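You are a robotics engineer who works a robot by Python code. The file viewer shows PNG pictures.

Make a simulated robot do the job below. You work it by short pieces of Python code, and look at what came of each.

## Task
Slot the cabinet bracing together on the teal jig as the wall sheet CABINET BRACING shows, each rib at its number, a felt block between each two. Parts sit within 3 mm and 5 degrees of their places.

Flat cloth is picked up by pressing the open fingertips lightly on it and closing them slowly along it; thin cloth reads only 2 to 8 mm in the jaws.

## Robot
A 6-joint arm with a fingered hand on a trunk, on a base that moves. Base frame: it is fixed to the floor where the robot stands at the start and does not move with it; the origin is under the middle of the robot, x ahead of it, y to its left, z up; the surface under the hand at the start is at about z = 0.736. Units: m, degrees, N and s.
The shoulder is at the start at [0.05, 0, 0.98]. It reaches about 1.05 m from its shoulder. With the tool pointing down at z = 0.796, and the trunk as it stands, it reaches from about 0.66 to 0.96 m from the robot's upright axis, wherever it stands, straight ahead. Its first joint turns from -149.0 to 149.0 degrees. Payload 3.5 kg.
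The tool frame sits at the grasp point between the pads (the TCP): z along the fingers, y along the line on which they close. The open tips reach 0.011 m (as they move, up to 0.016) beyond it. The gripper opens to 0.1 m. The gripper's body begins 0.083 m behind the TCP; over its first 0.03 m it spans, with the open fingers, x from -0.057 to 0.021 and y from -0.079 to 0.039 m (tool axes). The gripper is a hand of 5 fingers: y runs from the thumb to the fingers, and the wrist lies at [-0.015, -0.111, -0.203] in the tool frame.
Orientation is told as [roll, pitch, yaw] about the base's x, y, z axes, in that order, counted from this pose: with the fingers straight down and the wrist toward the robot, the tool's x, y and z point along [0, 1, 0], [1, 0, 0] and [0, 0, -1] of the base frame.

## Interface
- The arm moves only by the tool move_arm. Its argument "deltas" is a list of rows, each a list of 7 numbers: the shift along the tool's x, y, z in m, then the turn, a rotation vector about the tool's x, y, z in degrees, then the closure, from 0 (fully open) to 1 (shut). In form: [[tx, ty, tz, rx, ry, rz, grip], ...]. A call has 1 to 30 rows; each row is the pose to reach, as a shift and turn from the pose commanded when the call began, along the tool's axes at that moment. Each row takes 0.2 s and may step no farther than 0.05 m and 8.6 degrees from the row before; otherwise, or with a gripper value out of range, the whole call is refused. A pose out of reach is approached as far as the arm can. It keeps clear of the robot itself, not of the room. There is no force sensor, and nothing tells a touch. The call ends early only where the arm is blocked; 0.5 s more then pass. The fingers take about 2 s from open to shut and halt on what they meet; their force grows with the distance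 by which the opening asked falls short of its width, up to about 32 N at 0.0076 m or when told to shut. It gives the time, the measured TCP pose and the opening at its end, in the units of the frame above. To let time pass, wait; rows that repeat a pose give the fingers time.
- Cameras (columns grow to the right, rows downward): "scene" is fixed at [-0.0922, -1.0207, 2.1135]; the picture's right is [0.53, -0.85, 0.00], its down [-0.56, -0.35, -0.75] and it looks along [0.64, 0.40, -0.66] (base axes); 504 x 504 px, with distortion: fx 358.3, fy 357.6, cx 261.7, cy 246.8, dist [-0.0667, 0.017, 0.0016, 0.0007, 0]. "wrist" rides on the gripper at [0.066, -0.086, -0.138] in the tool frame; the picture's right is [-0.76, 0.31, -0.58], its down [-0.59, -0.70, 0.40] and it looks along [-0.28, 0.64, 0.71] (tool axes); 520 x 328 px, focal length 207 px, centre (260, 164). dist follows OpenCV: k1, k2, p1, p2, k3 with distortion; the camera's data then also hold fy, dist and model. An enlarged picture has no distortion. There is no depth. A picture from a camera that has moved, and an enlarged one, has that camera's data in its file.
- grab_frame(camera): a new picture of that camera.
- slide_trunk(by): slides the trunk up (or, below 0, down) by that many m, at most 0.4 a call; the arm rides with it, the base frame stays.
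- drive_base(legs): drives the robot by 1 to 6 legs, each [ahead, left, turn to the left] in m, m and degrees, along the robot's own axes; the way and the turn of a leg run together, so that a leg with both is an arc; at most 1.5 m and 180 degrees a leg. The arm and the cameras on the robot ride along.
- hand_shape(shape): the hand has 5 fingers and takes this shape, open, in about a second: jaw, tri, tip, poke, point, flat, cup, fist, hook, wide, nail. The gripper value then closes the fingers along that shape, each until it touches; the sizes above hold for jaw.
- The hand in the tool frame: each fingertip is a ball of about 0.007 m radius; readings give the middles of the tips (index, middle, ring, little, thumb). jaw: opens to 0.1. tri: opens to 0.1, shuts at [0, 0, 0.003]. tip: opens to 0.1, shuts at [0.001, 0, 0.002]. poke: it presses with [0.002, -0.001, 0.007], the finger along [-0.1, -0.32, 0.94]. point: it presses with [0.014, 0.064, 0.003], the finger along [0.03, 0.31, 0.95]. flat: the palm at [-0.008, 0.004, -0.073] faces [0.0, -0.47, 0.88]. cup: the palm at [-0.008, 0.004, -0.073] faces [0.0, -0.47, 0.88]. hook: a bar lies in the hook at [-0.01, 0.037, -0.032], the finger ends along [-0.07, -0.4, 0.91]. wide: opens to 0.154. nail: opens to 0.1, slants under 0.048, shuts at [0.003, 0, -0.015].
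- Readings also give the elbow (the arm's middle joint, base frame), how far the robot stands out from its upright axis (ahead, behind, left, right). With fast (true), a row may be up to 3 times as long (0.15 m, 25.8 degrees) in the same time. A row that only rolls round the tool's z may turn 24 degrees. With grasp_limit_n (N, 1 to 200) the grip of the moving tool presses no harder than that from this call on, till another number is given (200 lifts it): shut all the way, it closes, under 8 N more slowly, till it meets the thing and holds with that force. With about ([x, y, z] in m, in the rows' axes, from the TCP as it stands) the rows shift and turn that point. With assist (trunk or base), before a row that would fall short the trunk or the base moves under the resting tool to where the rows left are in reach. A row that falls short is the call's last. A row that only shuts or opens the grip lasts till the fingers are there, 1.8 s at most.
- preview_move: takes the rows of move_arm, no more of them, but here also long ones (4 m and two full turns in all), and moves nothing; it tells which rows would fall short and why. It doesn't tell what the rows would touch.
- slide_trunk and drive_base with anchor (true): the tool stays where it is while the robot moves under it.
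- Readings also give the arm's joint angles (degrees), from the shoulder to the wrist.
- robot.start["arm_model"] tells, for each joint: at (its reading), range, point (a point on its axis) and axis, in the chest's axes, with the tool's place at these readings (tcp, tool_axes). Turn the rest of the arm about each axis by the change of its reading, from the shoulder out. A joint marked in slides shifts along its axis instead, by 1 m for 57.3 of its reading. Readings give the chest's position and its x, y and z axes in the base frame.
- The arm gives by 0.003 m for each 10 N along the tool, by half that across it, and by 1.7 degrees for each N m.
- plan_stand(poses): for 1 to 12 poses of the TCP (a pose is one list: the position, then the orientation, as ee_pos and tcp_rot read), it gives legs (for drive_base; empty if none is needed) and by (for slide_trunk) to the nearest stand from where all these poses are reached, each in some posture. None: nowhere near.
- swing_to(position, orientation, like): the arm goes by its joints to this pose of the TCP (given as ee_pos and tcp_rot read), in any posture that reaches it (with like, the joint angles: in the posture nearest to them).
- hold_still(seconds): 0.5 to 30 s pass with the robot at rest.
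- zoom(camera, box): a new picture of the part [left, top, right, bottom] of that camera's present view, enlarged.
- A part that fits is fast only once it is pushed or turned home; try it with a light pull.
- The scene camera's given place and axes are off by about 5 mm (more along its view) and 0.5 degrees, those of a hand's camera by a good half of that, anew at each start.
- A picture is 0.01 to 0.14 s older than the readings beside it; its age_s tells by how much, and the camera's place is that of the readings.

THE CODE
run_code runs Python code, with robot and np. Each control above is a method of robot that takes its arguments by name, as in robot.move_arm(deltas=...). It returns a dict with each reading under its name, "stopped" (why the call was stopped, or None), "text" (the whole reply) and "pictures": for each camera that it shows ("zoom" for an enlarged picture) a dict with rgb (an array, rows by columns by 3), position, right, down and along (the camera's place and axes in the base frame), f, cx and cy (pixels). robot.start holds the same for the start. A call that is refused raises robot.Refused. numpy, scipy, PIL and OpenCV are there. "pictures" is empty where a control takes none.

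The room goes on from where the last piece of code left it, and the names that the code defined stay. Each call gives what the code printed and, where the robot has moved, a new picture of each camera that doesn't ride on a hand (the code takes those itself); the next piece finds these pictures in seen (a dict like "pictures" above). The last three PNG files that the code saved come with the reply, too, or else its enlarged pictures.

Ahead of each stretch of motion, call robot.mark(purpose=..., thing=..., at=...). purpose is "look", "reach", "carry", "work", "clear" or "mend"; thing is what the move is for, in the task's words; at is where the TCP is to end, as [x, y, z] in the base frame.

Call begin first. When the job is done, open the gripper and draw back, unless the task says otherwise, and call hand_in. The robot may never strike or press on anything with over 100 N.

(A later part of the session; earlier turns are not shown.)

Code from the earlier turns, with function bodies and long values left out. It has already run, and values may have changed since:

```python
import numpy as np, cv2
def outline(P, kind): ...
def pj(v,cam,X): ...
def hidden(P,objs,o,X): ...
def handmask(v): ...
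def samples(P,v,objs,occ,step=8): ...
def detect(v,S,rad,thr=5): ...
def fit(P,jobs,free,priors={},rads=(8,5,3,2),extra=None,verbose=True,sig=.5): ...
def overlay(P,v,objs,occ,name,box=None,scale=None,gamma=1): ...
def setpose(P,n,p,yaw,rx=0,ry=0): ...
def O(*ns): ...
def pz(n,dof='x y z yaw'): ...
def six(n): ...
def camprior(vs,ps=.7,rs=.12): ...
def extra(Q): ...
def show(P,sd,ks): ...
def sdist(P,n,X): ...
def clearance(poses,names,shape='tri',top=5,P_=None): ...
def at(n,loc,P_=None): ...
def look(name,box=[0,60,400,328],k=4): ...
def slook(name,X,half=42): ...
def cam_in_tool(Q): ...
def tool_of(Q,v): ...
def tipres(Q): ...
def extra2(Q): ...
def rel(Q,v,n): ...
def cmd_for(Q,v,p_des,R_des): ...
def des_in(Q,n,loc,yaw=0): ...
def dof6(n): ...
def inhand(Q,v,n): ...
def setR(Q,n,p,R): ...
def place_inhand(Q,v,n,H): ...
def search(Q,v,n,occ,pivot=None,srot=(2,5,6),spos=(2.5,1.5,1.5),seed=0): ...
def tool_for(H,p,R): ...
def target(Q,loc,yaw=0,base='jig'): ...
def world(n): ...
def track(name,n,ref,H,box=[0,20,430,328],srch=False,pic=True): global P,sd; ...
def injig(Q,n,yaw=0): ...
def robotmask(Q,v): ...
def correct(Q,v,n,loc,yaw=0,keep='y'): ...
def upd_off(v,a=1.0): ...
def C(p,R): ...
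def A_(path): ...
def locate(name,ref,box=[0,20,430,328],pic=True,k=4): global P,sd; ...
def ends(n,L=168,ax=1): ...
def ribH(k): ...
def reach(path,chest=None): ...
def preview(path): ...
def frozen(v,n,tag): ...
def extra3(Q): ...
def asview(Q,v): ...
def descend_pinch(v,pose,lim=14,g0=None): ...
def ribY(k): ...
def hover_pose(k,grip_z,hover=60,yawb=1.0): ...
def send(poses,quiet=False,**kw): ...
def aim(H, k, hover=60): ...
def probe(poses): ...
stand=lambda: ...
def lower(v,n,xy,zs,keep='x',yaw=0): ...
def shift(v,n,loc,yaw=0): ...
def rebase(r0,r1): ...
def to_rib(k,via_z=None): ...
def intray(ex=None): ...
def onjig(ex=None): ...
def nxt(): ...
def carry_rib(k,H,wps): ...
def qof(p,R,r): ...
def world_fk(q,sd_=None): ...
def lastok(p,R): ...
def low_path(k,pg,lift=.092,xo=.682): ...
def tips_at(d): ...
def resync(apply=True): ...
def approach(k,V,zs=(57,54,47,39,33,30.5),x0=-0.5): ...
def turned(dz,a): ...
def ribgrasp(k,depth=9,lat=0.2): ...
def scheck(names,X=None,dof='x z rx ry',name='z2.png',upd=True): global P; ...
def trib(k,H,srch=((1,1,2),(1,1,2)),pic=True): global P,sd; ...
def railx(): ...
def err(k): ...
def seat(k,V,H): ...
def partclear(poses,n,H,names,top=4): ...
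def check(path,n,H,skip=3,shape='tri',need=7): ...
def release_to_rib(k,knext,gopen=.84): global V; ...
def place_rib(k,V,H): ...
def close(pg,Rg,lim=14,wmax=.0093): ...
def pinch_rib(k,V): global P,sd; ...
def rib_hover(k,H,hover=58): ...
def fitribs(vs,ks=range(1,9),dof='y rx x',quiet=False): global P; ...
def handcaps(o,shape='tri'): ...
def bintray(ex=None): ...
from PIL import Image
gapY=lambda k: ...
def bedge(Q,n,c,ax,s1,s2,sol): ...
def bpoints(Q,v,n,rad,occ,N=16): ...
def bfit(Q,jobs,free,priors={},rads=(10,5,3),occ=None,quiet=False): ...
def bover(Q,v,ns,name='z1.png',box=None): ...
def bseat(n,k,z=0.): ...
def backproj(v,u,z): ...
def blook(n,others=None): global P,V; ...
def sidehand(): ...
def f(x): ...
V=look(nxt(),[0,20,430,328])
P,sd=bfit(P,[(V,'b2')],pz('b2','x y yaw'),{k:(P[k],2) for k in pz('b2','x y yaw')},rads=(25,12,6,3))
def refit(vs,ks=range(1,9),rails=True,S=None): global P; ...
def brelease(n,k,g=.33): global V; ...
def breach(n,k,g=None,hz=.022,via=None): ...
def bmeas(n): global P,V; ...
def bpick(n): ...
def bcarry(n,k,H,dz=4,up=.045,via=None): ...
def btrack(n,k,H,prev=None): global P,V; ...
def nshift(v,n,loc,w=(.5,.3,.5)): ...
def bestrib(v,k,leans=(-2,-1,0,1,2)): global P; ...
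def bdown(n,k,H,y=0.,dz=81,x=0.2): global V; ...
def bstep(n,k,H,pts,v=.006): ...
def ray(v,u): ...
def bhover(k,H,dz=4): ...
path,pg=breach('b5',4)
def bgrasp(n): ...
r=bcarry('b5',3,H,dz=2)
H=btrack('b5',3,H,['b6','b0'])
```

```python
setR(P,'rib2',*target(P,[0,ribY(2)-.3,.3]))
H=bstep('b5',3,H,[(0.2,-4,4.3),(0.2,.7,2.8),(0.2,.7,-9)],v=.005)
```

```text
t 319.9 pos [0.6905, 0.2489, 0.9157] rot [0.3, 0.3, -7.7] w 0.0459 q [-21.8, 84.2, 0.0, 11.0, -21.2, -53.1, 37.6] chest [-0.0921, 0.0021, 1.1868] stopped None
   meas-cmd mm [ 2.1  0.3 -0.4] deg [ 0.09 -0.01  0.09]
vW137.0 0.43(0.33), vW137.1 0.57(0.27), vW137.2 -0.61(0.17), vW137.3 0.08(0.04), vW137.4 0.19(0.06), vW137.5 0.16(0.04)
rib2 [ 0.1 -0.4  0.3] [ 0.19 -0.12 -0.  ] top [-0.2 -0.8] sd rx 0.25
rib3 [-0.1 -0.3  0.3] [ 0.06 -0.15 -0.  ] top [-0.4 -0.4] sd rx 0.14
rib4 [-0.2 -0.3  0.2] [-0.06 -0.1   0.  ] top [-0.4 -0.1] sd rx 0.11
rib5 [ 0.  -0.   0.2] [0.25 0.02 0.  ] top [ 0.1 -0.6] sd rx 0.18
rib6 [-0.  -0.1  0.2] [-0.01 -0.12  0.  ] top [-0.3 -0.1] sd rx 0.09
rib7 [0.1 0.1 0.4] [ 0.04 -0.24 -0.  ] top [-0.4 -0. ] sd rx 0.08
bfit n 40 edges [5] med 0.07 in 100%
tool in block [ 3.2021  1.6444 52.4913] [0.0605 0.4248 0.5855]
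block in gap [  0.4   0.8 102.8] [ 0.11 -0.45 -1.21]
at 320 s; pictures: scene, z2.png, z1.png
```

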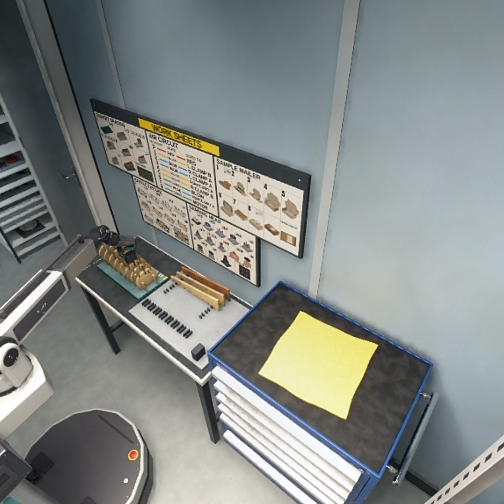

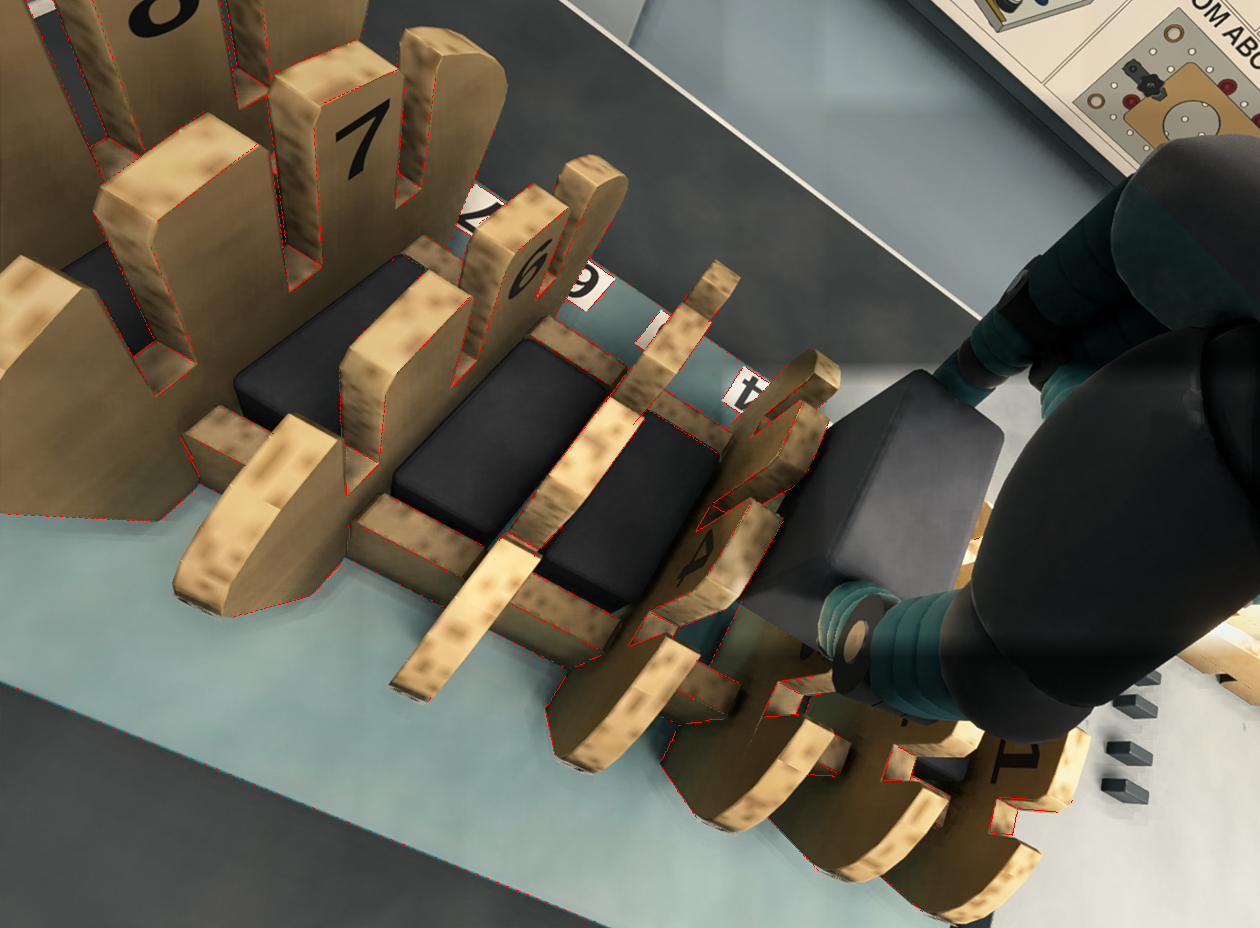

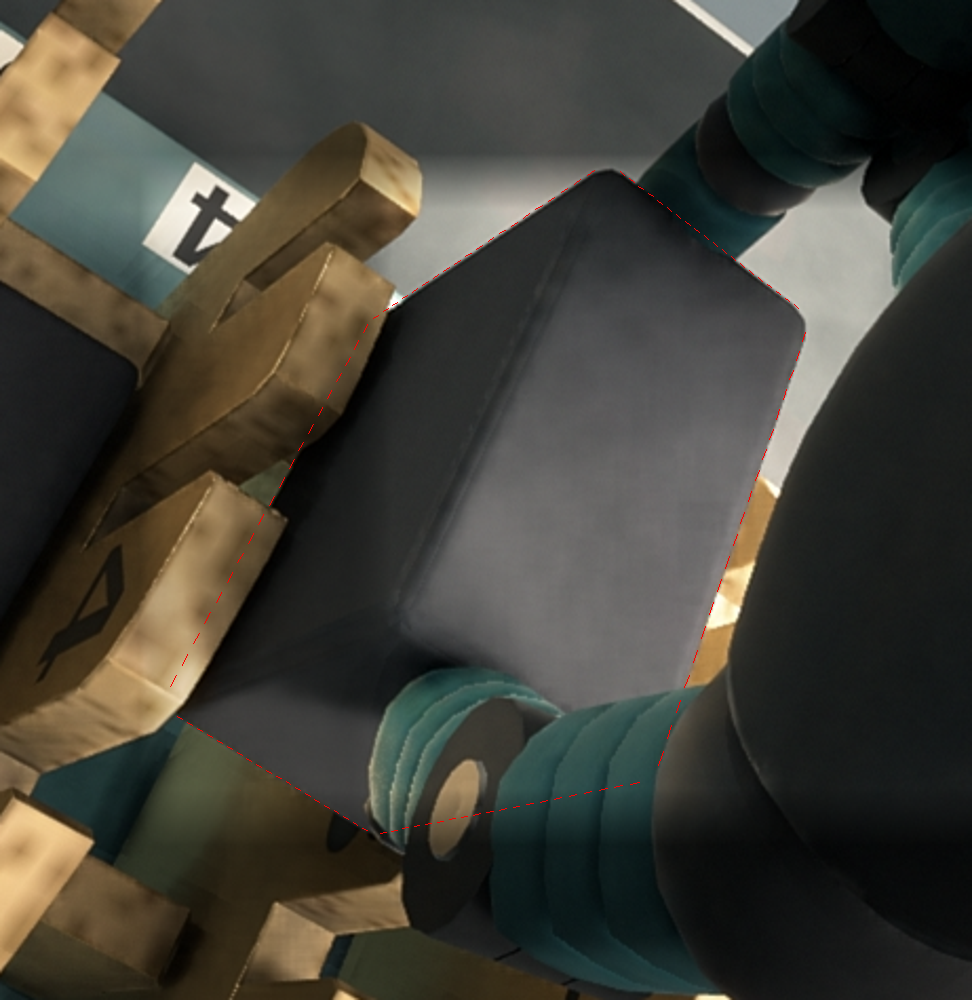

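```python
bdown('b5',3,H,y=0.,x=0.)
```

```text
t 321.4 pos [0.6894, 0.2479, 0.845] rot [0.2, 0.3, -7.7] w 0.0459 q [-21.7, 78.2, 0.0, 11.5, -23.0, -47.6, 40.5] chest [-0.0921, 0.0021, 1.1868] stopped None
   meas-cmd mm [1.4 0.1 0.5] deg [-0.01  0.    0.09]
[[-0.0002, 0.0292, 0.0042], [-0.0082, -0.0164, -0.0495], [-0.0226, -0.0192, -0.0554], [-0.0319, -0.0168, -0.0638], [0.0, -0.0343, 0.003]]
W138/jig 68/68 med 0.24 in 96%; W138/r1 44/51 med 0.41 in 89%; W138/r2 79/82 med 0.37 in 87%; W138/rib1 67/77 med 0.42 in 76%; W138/rib2 9/9 med 0.10 in 100%; W138/rib3 19/22 med 0.10 in 95%; W138/rib4 154/165 med 0.35 in 89%; W138/rib5 71/77 med 0.94 in 61%; W138/rib6 207/219 med 0.27 in 90%; W138/rib7 177/199 med 0.43 in 90%; W138/rib8 3/3 med 0.91 in 67%
vW138.0 -1.10(0.05), vW138.1 0.25(0.06), vW138.2 -0.53(0.03), vW138.3 0.16(0.02), vW138.4 0.13(0.02), vW138.5 0.08(0.01)
block in gap [ 0.  -0.6 31.6] [ 0.11 -0.42 -1.18]
rib3 [0.1 1.2 0.3] [ 1.24  0.   -0.  ] top y -1.2 [0.73, 0.87, 0.87, 0.87, 0.89]
rib4 [-0.2 -0.2  0.3] [0.03 0.   0.  ] top y -0.3 [0.37, 0.74, 0.74, 0.74, 0.65]
at 321 s; pictures: scene, z1.png
```

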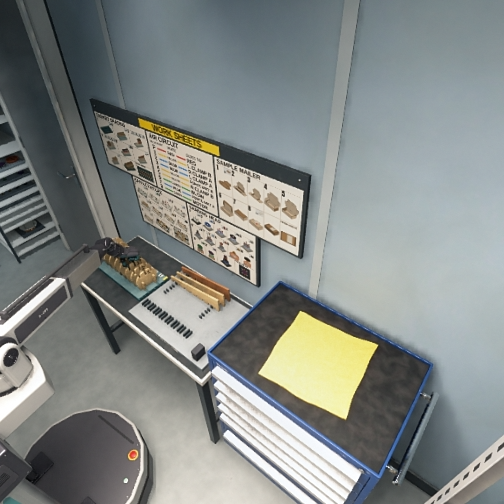

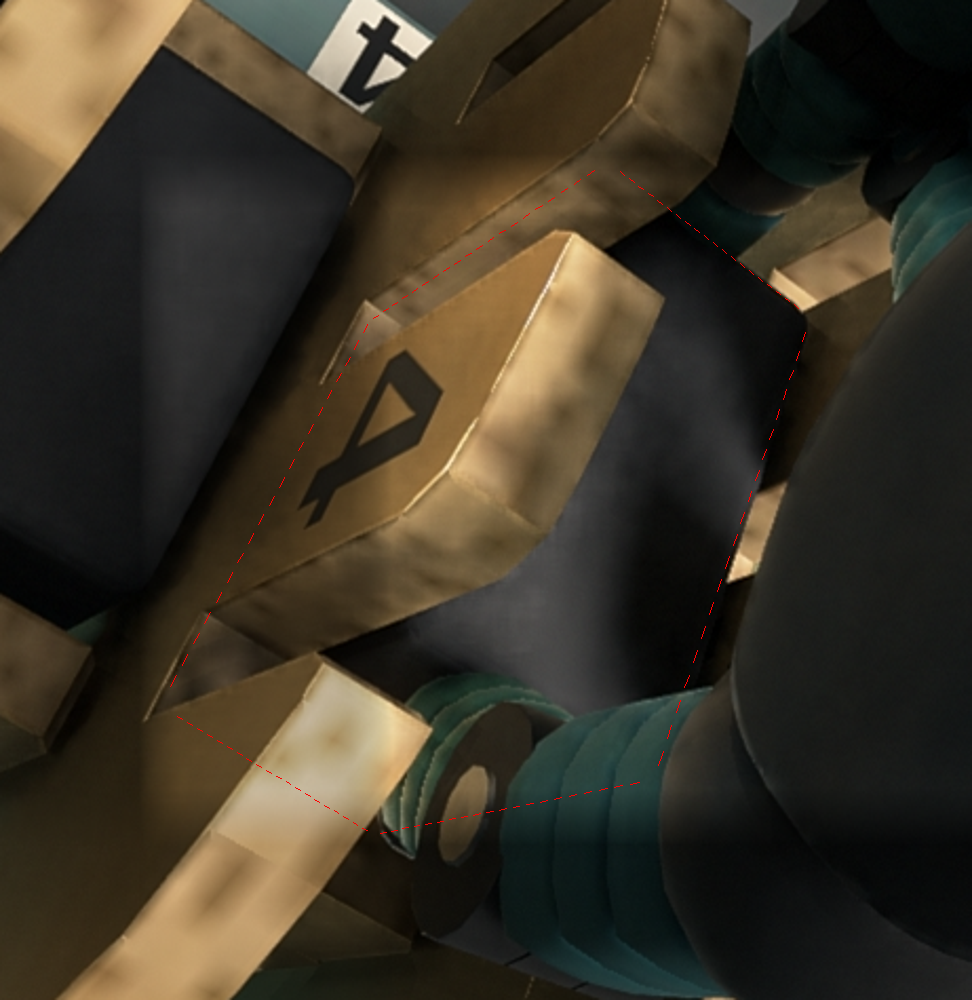

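```python
brelease('b5',3)
Image.open('z1.png').save('z2.png')
path,pg=breach('b4',3)
robot.mark(purpose='reach',thing='felt block',at=[float(x) for x in pg])
r=send(path);print(r['fingertips'])
blook('b4')
```

```text
t 326.5 pos [0.6895, 0.2479, 0.8454] rot [0.3, 0.3, -7.7] w 0.0608 q [-21.7, 78.3, 0.0, 11.5, -23.0, -47.6, 40.5] chest [-0.0921, 0.0021, 1.1868] stopped None
   meas-cmd mm [1.5 0.1 0.9] deg [ 0.09 -0.01  0.09]
[[-0.0005, 0.0399, 0.0036], [-0.0077, -0.0123, -0.0319], [-0.0238, -0.017, -0.0408], [-0.0325, -0.016, -0.0482], [0.0004, -0.0411, 0.0026]]
W139/jig 67/68 med 0.28 in 97%; W139/r1 48/51 med 0.29 in 88%; W139/r2 71/75 med 0.21 in 96%; W139/rib1 63/77 med 0.37 in 90%; W139/rib2 9/9 med 0.15 in 89%; W139/rib3 37/44 med 0.63 in 68%; W139/rib4 163/168 med 0.45 in 88%; W139/rib5 46/79 med 0.86 in 61%; W139/rib6 203/219 med 0.32 in 91%; W139/rib7 179/202 med 0.52 in 87%; W139/rib8 3/3 med 0.93 in 67%
vW139.0 -1.08(0.06), vW139.1 0.44(0.06), vW139.2 -0.67(0.03), vW139.3 0.21(0.02), vW139.4 0.15(0.02), vW139.5 0.11(0.01)
20 rows
boom 0.526..0.678 (0.480..0.811), wrist bend 42..52 (115)
clear mm: [('rib4', 'index', 11.5), ('rib4', 'thumb', 11.6), ('b4', 'thumb', 12.9), ('b4', 'index', 15.2), ('rib3', 'thumb', 17.3)]
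clear mm: [('b4', 'thumb', 4.9), ('b4', 'index', 8.2), ('b4', 'thumb1', 15.4), ('b4', 'middle', 17.0), ('b4', 'middle1', 24.5)]
t 333.7 pos [0.4852, -0.3452, 0.8335] rot [0.2, -0.1, -6.2] w 0.0608 q [39.9, 74.4, 0.0, 4.8, 27.9, -46.0, -48.3] chest [-0.0926, -0.0003, 1.1866] stopped None
   meas-cmd mm [ 0.4 -0.6  0.8] deg [ 0.19 -0.12  0.11]
[[-0.0005, 0.0399, 0.0036], [-0.0077, -0.0123, -0.0319], [-0.0238, -0.017, -0.0408], [-0.0325, -0.016, -0.0482], [0.0004, -0.0411, 0.0026]]
bfit n 78 edges [5] med 0.06 in 100%
vW140.0 -0.77(0.43), vW140.1 0.05(0.48), vW140.2 0.85(0.37), vW140.3 0.02(0.05), vW140.4 -0.03(0.06), vW140.5 0.01(0.05), b4.x 483.32(0.54), b4.y -345.88(0.53), b4.yaw -6.23(0.10)
tool in block [ 2.3454  1.1334 73.7235] [ 0.1763 -0.1773  0.0084]
at 336 s; pictures: scene, z2.png, z1.png
```

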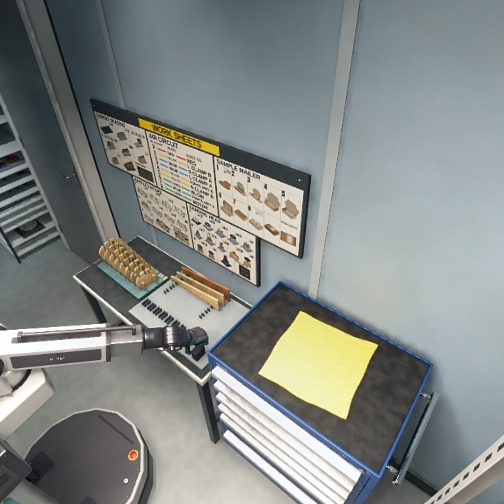

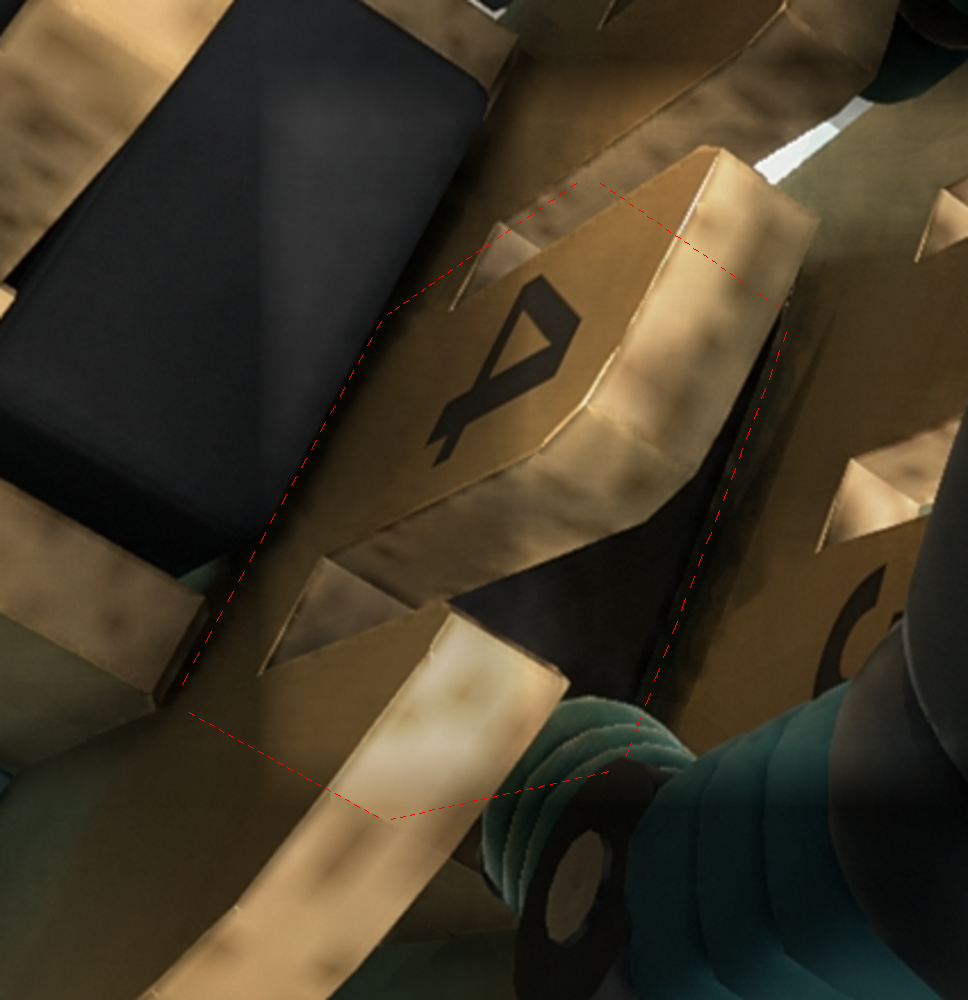

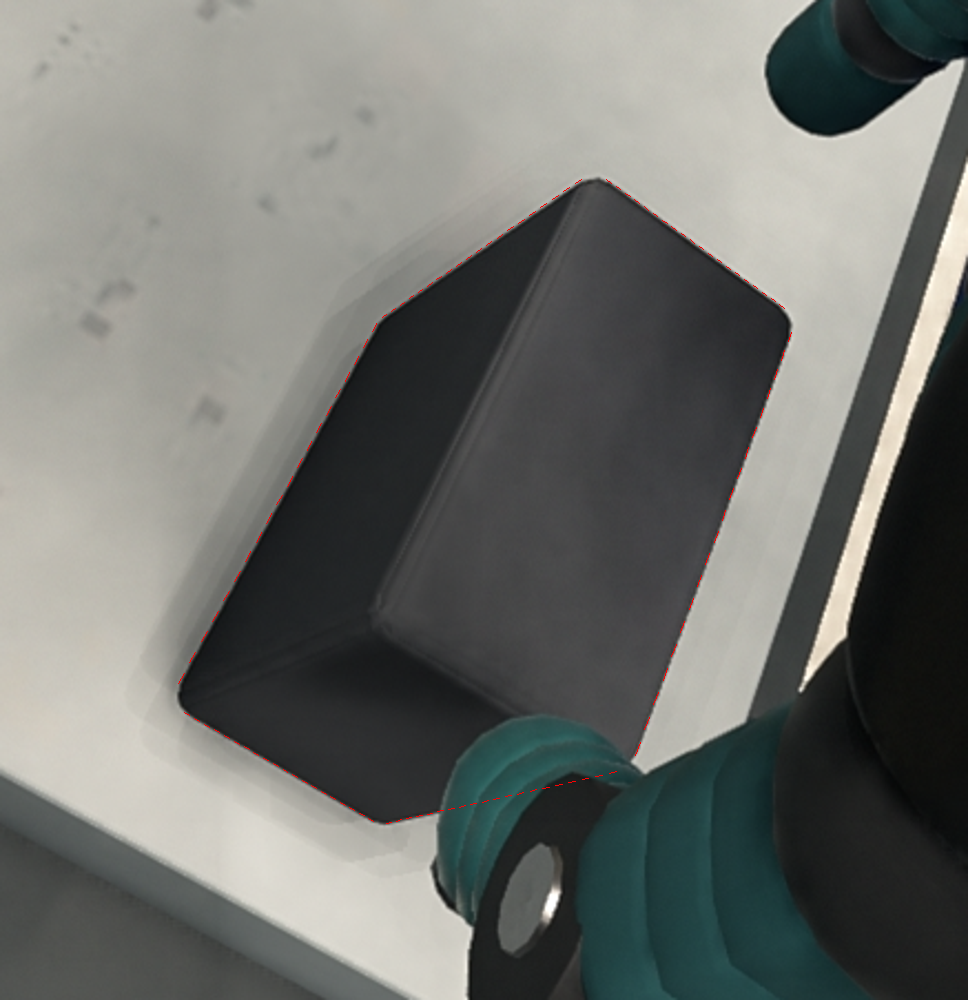

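```python
H=bpick('b4')
r=bcarry('b4',2,H,dz=2)
setR(P,'rib3',*target(P,[0,ribY(3)-.2,.3]))
H=btrack('b4',2,H,['b5','b6'])
bestrib(V,3);bestrib(V,2)
```

```text
t 338.6 pos [0.4833, -0.3446, 0.8112] rot [0.2, -0.1, -6.2] w 0.0608 q [39.9, 72.2, 0.0, 5.1, 29.0, -44.2, -49.9] chest [-0.0926, -0.0003, 1.1866] stopped None
   meas-cmd mm [-1.2 -0.4 -0.1] deg [ 0.19 -0.12  0.11]
closed 340.0 0.0463 [[0.0009, 0.0269, 0.0036], [-0.0078, -0.0154, -0.0379], [-0.0234, -0.0185, -0.0467], [-0.0306, -0.018, -0.0558], [-0.0003, -0.0363, 0.0033]]
vW141.0 -0.09(0.67), vW141.1 0.23(0.73), vW141.2 -0.15(0.82), vW141.3 -0.05(0.11), vW141.4 0.04(0.10), vW141.5 0.00(0.10)
bfit n 60 edges [5] med 0.07 in 100%
b4.x 479.94(0.05), b4.y -345.61(0.05), b4.z 759.34(0.16), b4.yaw -6.13(0.11), b4.rx -0.06(0.11), b4.ry -0.38(0.26)
tool in block [ 4.4218  1.0856 52.26  ] [ 0.2079  0.2344 -0.0756]
18 rows
boom 0.524..0.649 (0.480..0.811), wrist bend 44..53 (115)
part clear mm: [('rib3', 7.0), ('rib2', 8.7), ('rib1', 22.7), ('rib4', 49.3)]
clear mm: [('rib3', 'index', 47.4), ('rib3', 'thumb', 47.8), ('rib2', 'thumb', 51.4), ('rib2', 'index', 51.8), ('rib1', 'index', 64.7)]
t 344.8 pos [0.6842, 0.2016, 0.927] rot [0.1, 0.2, -7.4] w 0.0458 q [-18.1, 85.0, 0.0, 9.7, -18.9, -52.5, 32.6] chest [-0.0932, 0.0017, 1.1864] stopped None
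   meas-cmd mm [ 0.3  1.4 -0.1] deg [-0.11 -0.02 -0.05]
vW142.0 -0.76(0.31), vW142.1 1.05(0.27), vW142.2 0.99(0.17), vW142.3 0.23(0.04), vW142.4 0.19(0.06), vW142.5 0.07(0.04)
rib1 [ 0.4 -0.3  0.3] [ 0.19 -0.13 -0.  ] top [ 0.2 -0.6] sd rx 0.23
rib2 [ 0.1 -0.7  0.3] [-0.02 -0.19  0.  ] top [-0.3 -0.6] sd rx 0.13
rib3 [-0.1 -0.4  0.3] [-0.07 -0.12  0.  ] top [-0.3 -0.3] sd rx 0.10
rib4 [-0.1 -0.1  0.2] [ 0.03 -0.03 -0.  ] top [-0.2 -0.1] sd rx 0.16
rib5 [0.1 0.1 0.3] [ 0.04 -0.16 -0.  ] top [-0.2 -0. ] sd rx 0.08
rib6 [ 0.  -0.2  0.3] [-0.01 -0.22  0.  ] top [-0.5 -0.2] sd rx 0.08
bfit n 54 edges [5] med 0.13 in 93%
tool in block [ 4.3626  1.735  51.0155] [ 0.884   0.6226 -1.6329]
block in gap [  0.6  -6.2 115.9] [-1.   -0.82  1.35]
rib3 [-0.3 -0.3  0.3] [-0.01  0.    0.  ] top y -0.3 [0.47, 0.81, 0.81, 0.81, 0.81]
rib2 [-0.1 -0.5  0.3] [0.16 0.   0.  ] top y -0.8 [0.84, 0.85, 0.85, 0.86, 0.86]
at 345 s; pictures: scene, z2.png, z1.png
```

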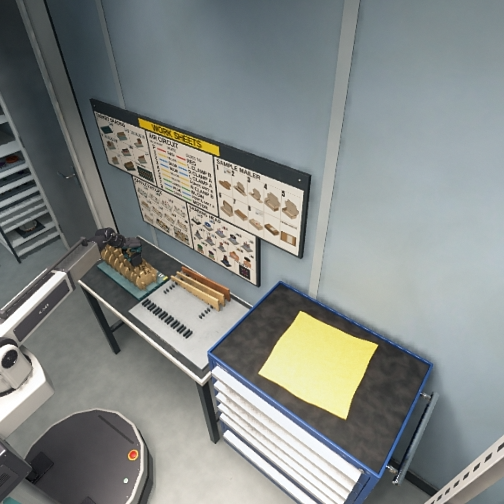

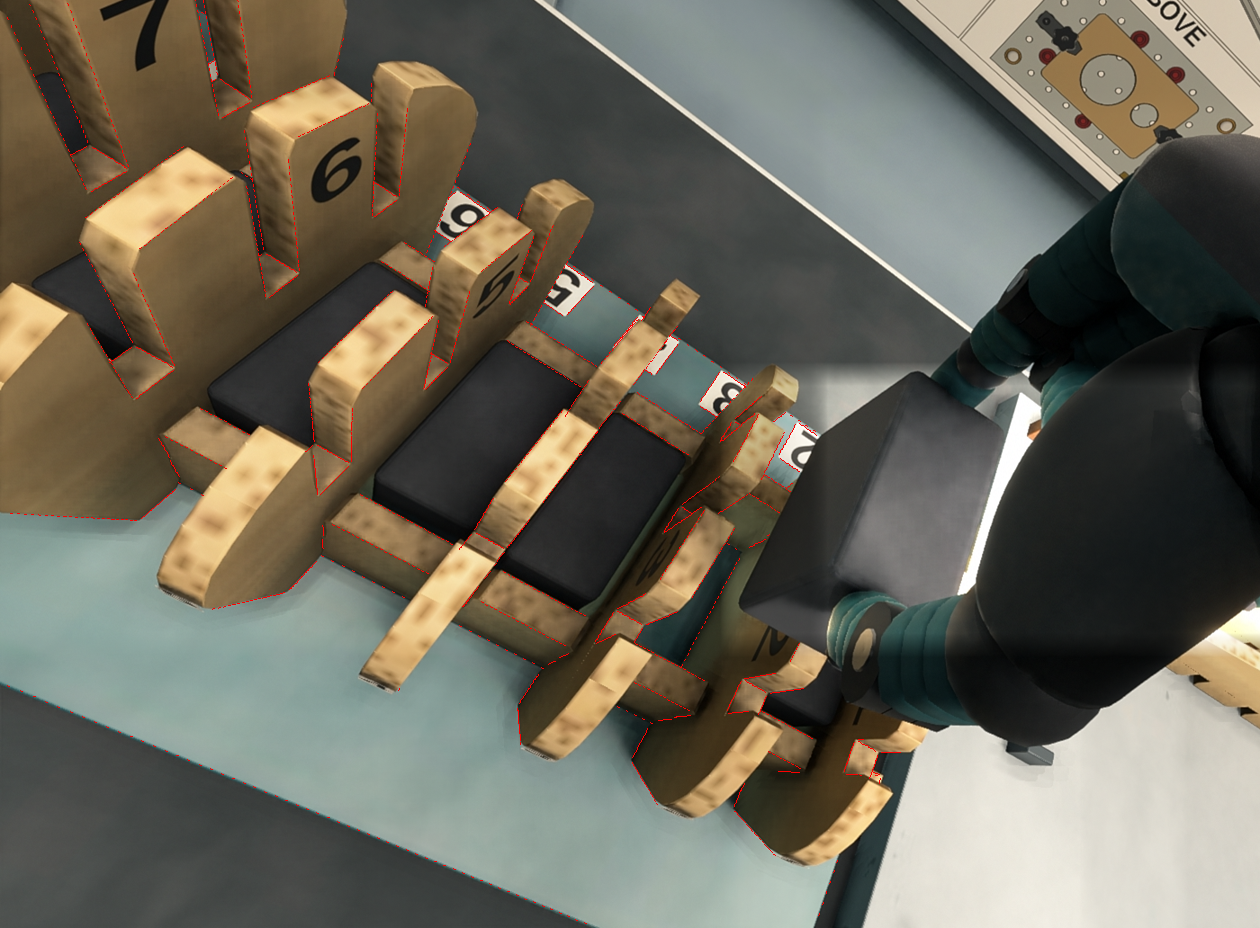

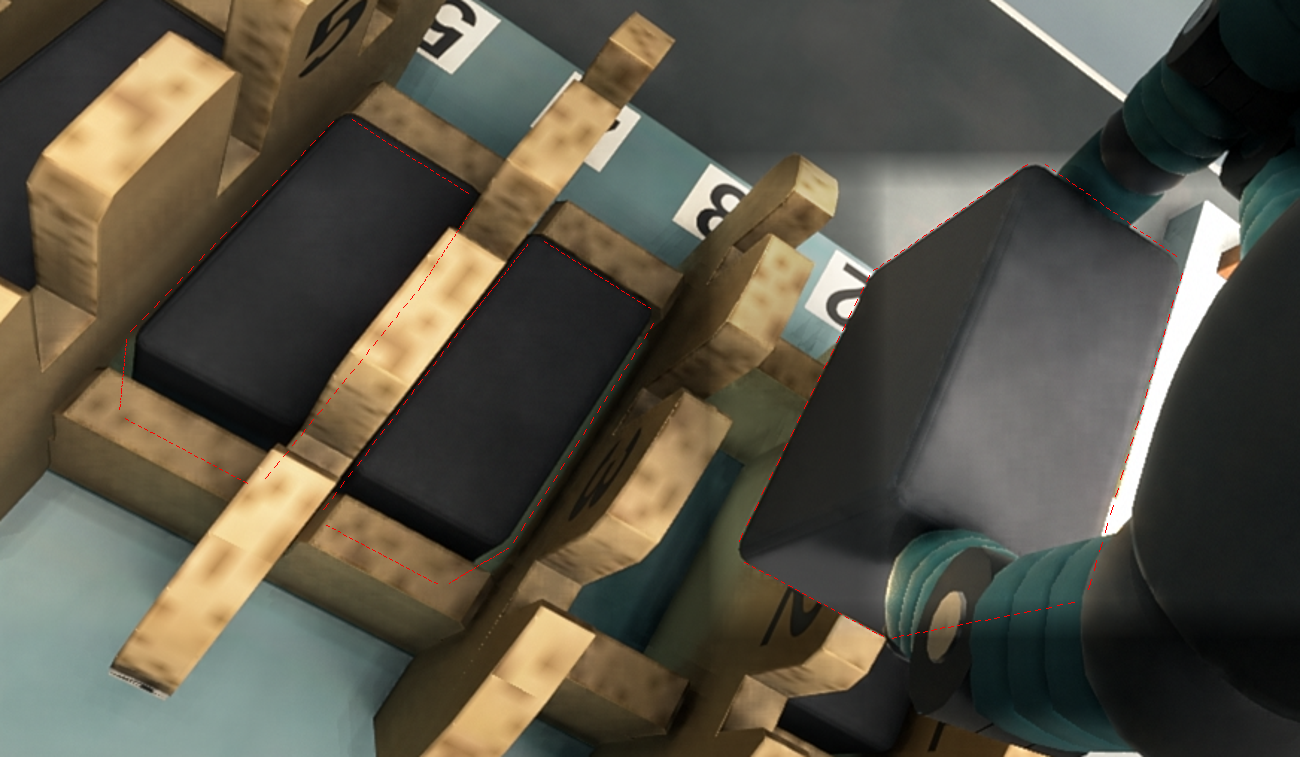

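```python
H=bstep('b4',2,H,[(0.2,-4.3,5.0),(0.2,.4,3.4),(0.2,.4,-9)],v=.005)
```

```text
t 346.2 pos [0.6847, 0.2067, 0.9066] rot [0.2, 0.4, -8.7] w 0.0458 q [-18.8, 83.4, 0.0, 9.9, -20.2, -51.6, 35.5] chest [-0.0932, 0.0017, 1.1864] stopped None
   meas-cmd mm [ 0.5 -0.6 -2. ] deg [ 0.02  0.16 -0.01]
vW143.0 -1.58(0.29), vW143.1 3.23(0.25), vW143.2 -1.43(0.17), vW143.3 0.06(0.04), vW143.4 0.13(0.06), vW143.5 0.09(0.04)
rib1 [ 0.4 -0.2  0.3] [ 0.21 -0.15 -0.  ] top [ 0.2 -0.5] sd rx 0.63
rib2 [ 0.1 -0.5  0.3] [ 0.08 -0.15 -0.  ] top [-0.2 -0.7] sd rx 0.14
rib3 [-0.1 -0.4  0.2] [-0.07 -0.1   0.  ] top [-0.3 -0.2] sd rx 0.10
rib4 [-0.1  0.1  0.2] [ 0.06 -0.03 -0.  ] top [-0.2 -0. ] sd rx 0.15
rib5 [0.1 0.1 0.3] [ 0.02 -0.16 -0.  ] top [-0.2  0.1] sd rx 0.08
rib6 [-0.  -0.2  0.3] [-0.03 -0.2   0.  ] top [-0.5 -0.1] sd rx 0.08
bfit n 37 edges [5] med 0.07 in 97%
tool in block [ 4.3695  1.4077 51.9535] [ 0.9244  0.9502 -0.9835]
block in gap [-0.6  0.4 95.9] [-0.82 -0.98 -0.53]
at 346 s; pictures: scene, z2.png, z1.png
```

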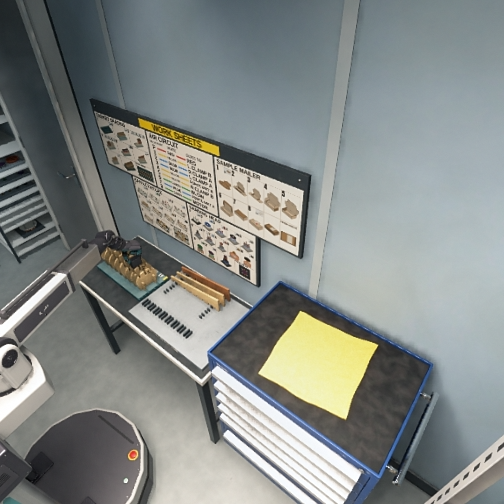

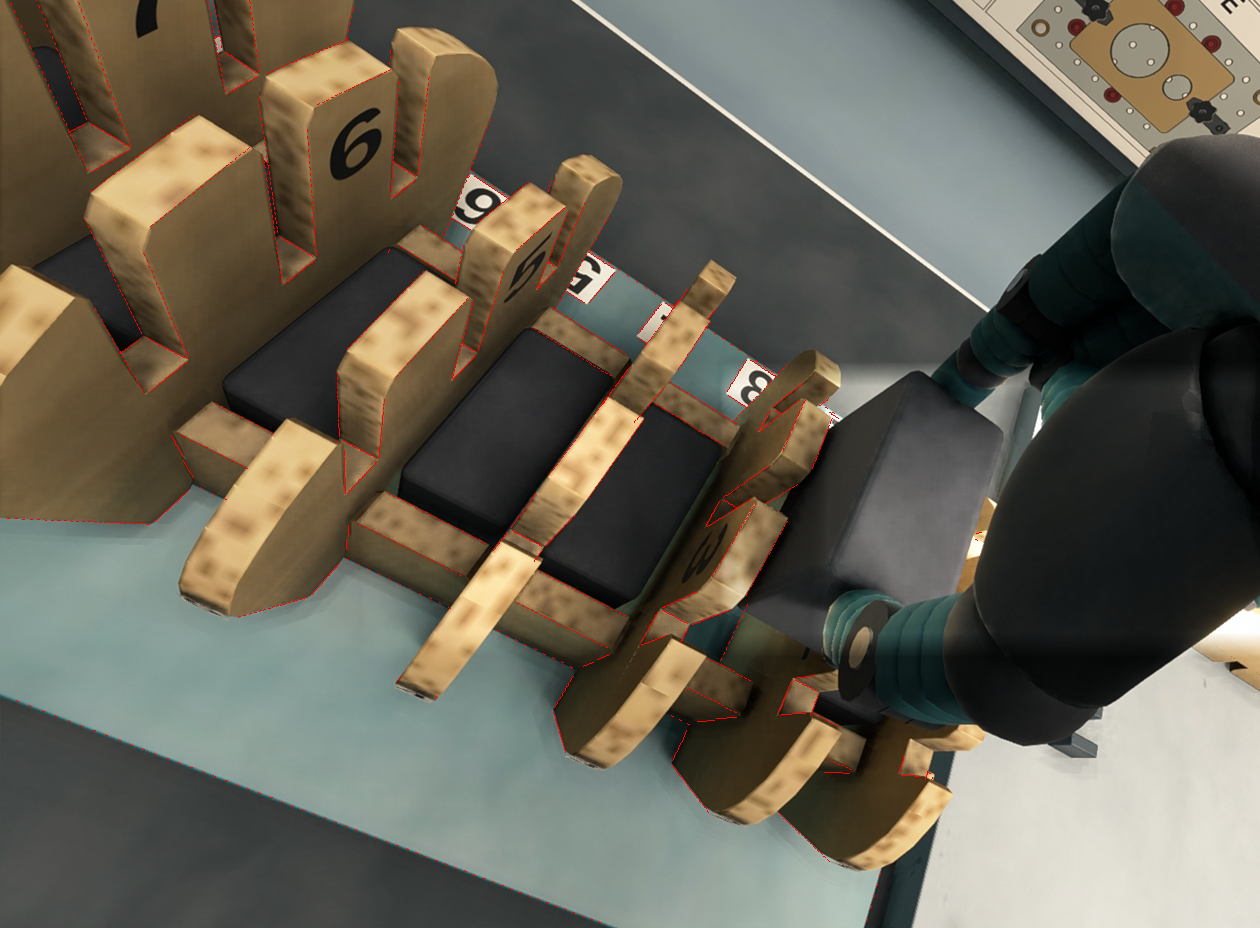

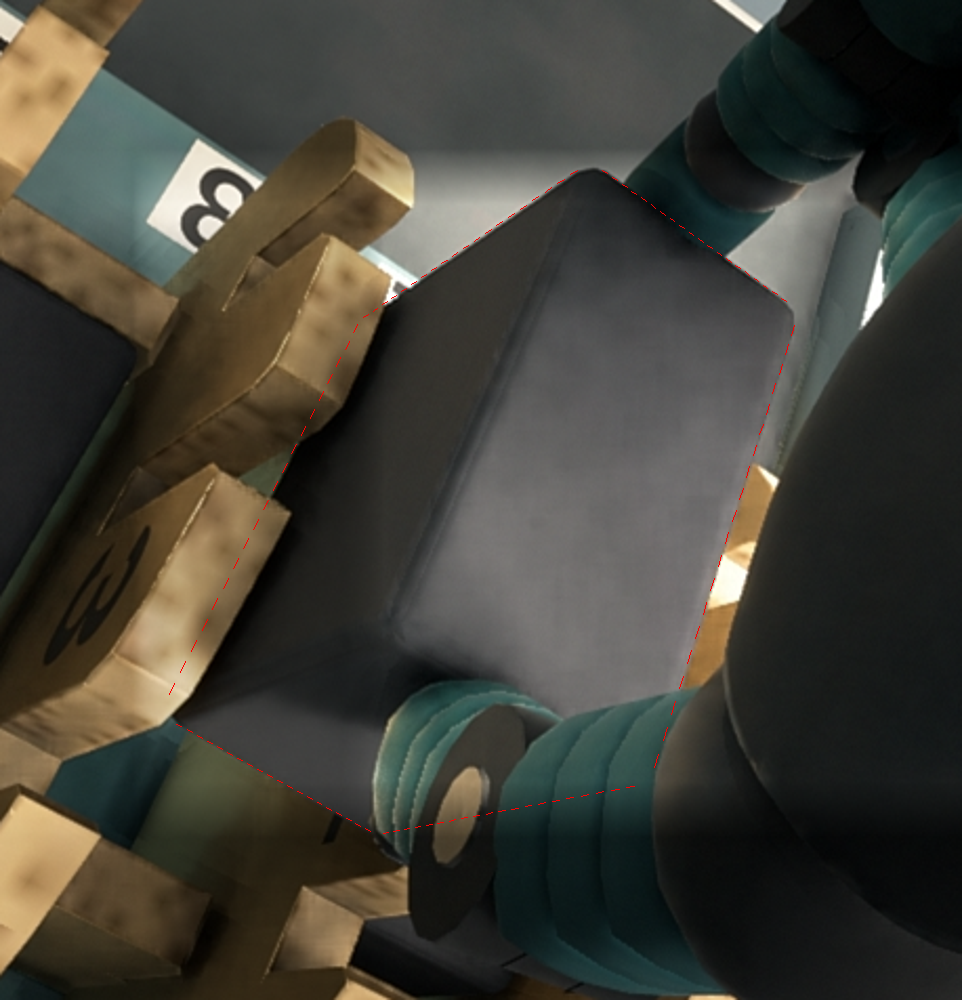

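```python
bdown('b4',2,H,y=-.1,x=0.2)
```

```text
t 347.9 pos [0.6854, 0.2078, 0.837] rot [0.2, 0.4, -8.7] w 0.0458 q [-18.7, 77.3, 0.0, 10.6, -22.1, -46.0, 38.4] chest [-0.0932, 0.0017, 1.1864] stopped None
   meas-cmd mm [ 1.1  1.3 -0.9] deg [ 0.02  0.16 -0.01]
[[0.0, 0.0277, 0.0043], [-0.0084, -0.016, -0.0484], [-0.0224, -0.019, -0.0555], [-0.0323, -0.0166, -0.0631], [-0.0006, -0.0352, 0.0029]]
W144/jig 68/68 med 0.38 in 91%; W144/r1 49/53 med 0.43 in 80%; W144/r2 78/85 med 0.41 in 94%; W144/rib1 9/9 med 0.09 in 89%; W144/rib2 19/22 med 0.15 in 95%; W144/rib3 149/153 med 0.31 in 95%; W144/rib4 77/80 med 0.24 in 84%; W144/rib5 206/218 med 0.39 in 88%; W144/rib6 182/201 med 0.62 in 83%; W144/rib7 2/2 med 1.07 in 50%
vW144.0 -1.26(0.06), vW144.1 1.00(0.07), vW144.2 0.12(0.04), vW144.3 0.20(0.02), vW144.4 0.26(0.02), vW144.5 0.12(0.02)
block in gap [ 0.3  0.3 25.3] [-0.8  -0.99 -0.52]
rib2 [0.2 1.1 0.3] [ 1.6  0.  -0. ] top y -1.8 [0.65, 0.85, 0.87, 0.86, 0.89]
rib3 [-0.2 -0.3  0.3] [-0.03  0.   -0.  ] top y -0.3 [0.38, 0.77, 0.77, 0.76, 0.72]
at 348 s; pictures: scene, z1.png
```

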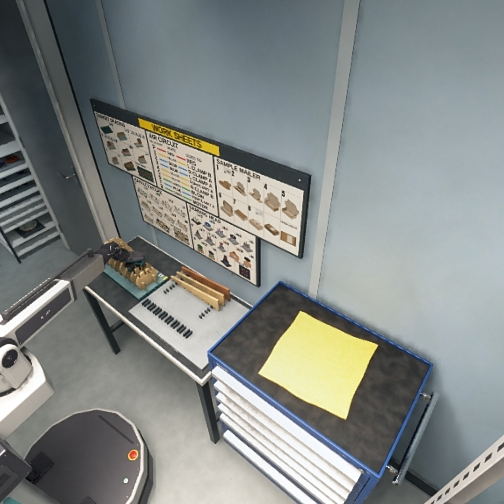

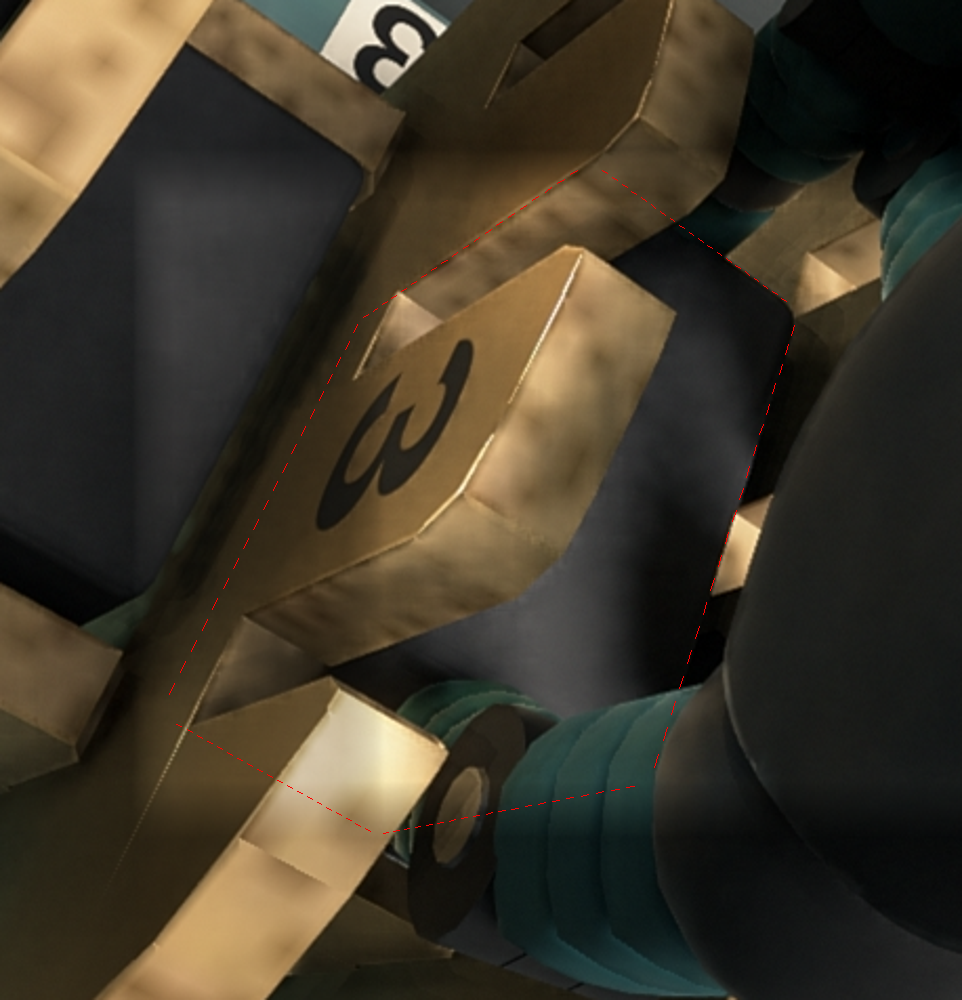

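```python
brelease('b4',2)
setR(P,'rib2',*target(P,[0,ribY(2)-.4,.3]))
AM=robot.start['arm_model']
import pprint;pprint.pprint(AM,width=160)
for n in('sp','tA','tB'): print(n,[round(P[k],1) for k in dof6(n)])
print(outline(P,'spine').round(1).tolist())
```

```text
t 353.0 pos [0.6856, 0.2079, 0.8368] rot [0.2, 0.4, -8.7] w 0.0611 q [-18.7, 77.3, 0.0, 10.7, -22.1, -46.0, 38.4] chest [-0.0932, 0.0017, 1.1864] stopped None
   meas-cmd mm [ 1.3  1.4 -1.1] deg [ 0.02  0.16 -0.01]
[[0.0003, 0.0407, 0.0026], [-0.0091, -0.0121, -0.0337], [-0.024, -0.0169, -0.0417], [-0.0334, -0.0159, -0.0495], [-0.0001, -0.0418, 0.0025]]
W145/jig 69/69 med 0.32 in 94%; W145/r1 54/57 med 0.51 in 80%; W145/r2 73/82 med 0.34 in 95%; W145/rib1 9/9 med 0.06 in 78%; W145/rib2 25/26 med 0.92 in 64%; W145/rib3 157/162 med 0.35 in 92%; W145/rib4 79/83 med 0.29 in 90%; W145/rib5 210/218 med 0.38 in 87%; W145/rib6 189/201 med 0.61 in 75%; W145/rib7 2/2 med 1.10 in 50%
vW145.0 -1.38(0.06), vW145.1 0.92(0.07), vW145.2 0.17(0.04), vW145.3 0.20(0.02), vW145.4 0.28(0.02), vW145.5 0.12(0.02)
{'at': [-37.38, 116.14, 0.0, 10.82, -21.48, -85.54, 33.16],
 'axis': [[-0.0008, 0.0015, -1.0],
          [0.6071, -0.7946, -0.0016],
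          [0.0, 0.0, 0.0],
          [0.7137, 0.5444, 0.4408],
          [0.7137, 0.5444, 0.4408],
          [0.437, -0.8378, 0.3272],
          [0.6012, 0.0015, -0.7991]],
 'point': [[0.0506, -0.0012, -0.1297],
           [0.0507, -0.0014, 0.0003],
           [0.3077, 0.1945, 0.159],
           [0.4567, 0.3082, 0.251],
           [0.4567, 0.3082, 0.251],
           [0.5281, 0.3627, 0.2951],
           [0.5672, 0.3628, 0.2431]],
 'range': [[-147.0, 147.0], [38.0, 138.0], [0.0, 0.0], [0.0, 19.0], [-164.0, 164.0], [-115.0, 115.0], [-172.0, 172.0]],
 'slides': [False, False, False, True, False, False, False],
 'tcp': [0.6392, 0.3781, 0.0921],
 'tool_axes': [[0.0, 1.0, 0.0019], [1.0, 0.0, -0.0007], [-0.0007, 0.0019, -1.0]]}
sp [np.float64(819.5), np.float64(-116.6), np.float64(758.7), np.float64(173.7), 0, 0]
tA [np.float64(743.9), np.float64(-108.4), np.float64(758.7), np.float64(173.7), 0, 0]
tB [np.float64(781.7), np.float64(-112.6), np.float64(758.7), np.float64(173.8), 0, 0]
[[-168.0, 0.0, 1.0], [-153.7, 0.0, 0.0], [-151.9, 4.0, 1.0], [-151.9, 14.1, 1.0], [-142.1, 14.1, 1.0], [-142.1, 4.0, 0.0], [-140.3, 0.0, 1.0], [-111.7, 0.0, 0.0], [-109.9, 4.0, 1.0], [-109.9, 14.1, 1.0], [-100.1, 14.1, 1.0], [-100.1, 4.0, 0.0], [-98.3, 0.0, 1.0], [-69.7, 0.0, 0.0], [-67.9, 4.0, 1.0], [-67.9, 14.1, 1.0], [-58.1, 14.1, 1.0], [-58.1, 4.0, 0.0], [-56.3, 0.0, 1.0], [-27.7, 0.0, 0.0], [-25.9, 4.0, 1.0], [-25.9, 14.1, 1.0], [-16.1, 14.1, 1.0], [-16.1, 4.0, 0.0], [-14.3, 0.0, 1.0], [14.3, 0.0, 0.0], [16.1, 4.0, 1.0], [16.1, 14.1, 1.0], [25.9, 14.1, 1.0], [25.9, 4.0, 0.0], [27.7, 0.0, 1.0], [56.3, 0.0, 0.0], [58.1, 4.0, 1.0], [58.1, 14.1, 1.0], [67.9, 14.1, 1.0], [67.9, 4.0, 0.0], [69.7, 0.0, 1.0], [98.3, 0.0, 0.0], [100.1, 4.0, 1.0], [100.1, 14.1, 1.0], [109.9, 14.1, 1.0], [109.9, 4.0, 0.0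], [111.7, 0.0, 1.0], [140.3, 0.0, 0.0], [142.1, 4.0, 1.0], [142.1, 14.1, 1.0], [151.9, 14.1, 1.0], [151.9, 4.0, 0.0], [153.7, 0.0, 1.0], [168.0, 0.0, 1.0], [168.0, 86.6, 1.0], [-168.0, 38.6, 1.0]]
at 353 s; pictures: scene, z1.png
```

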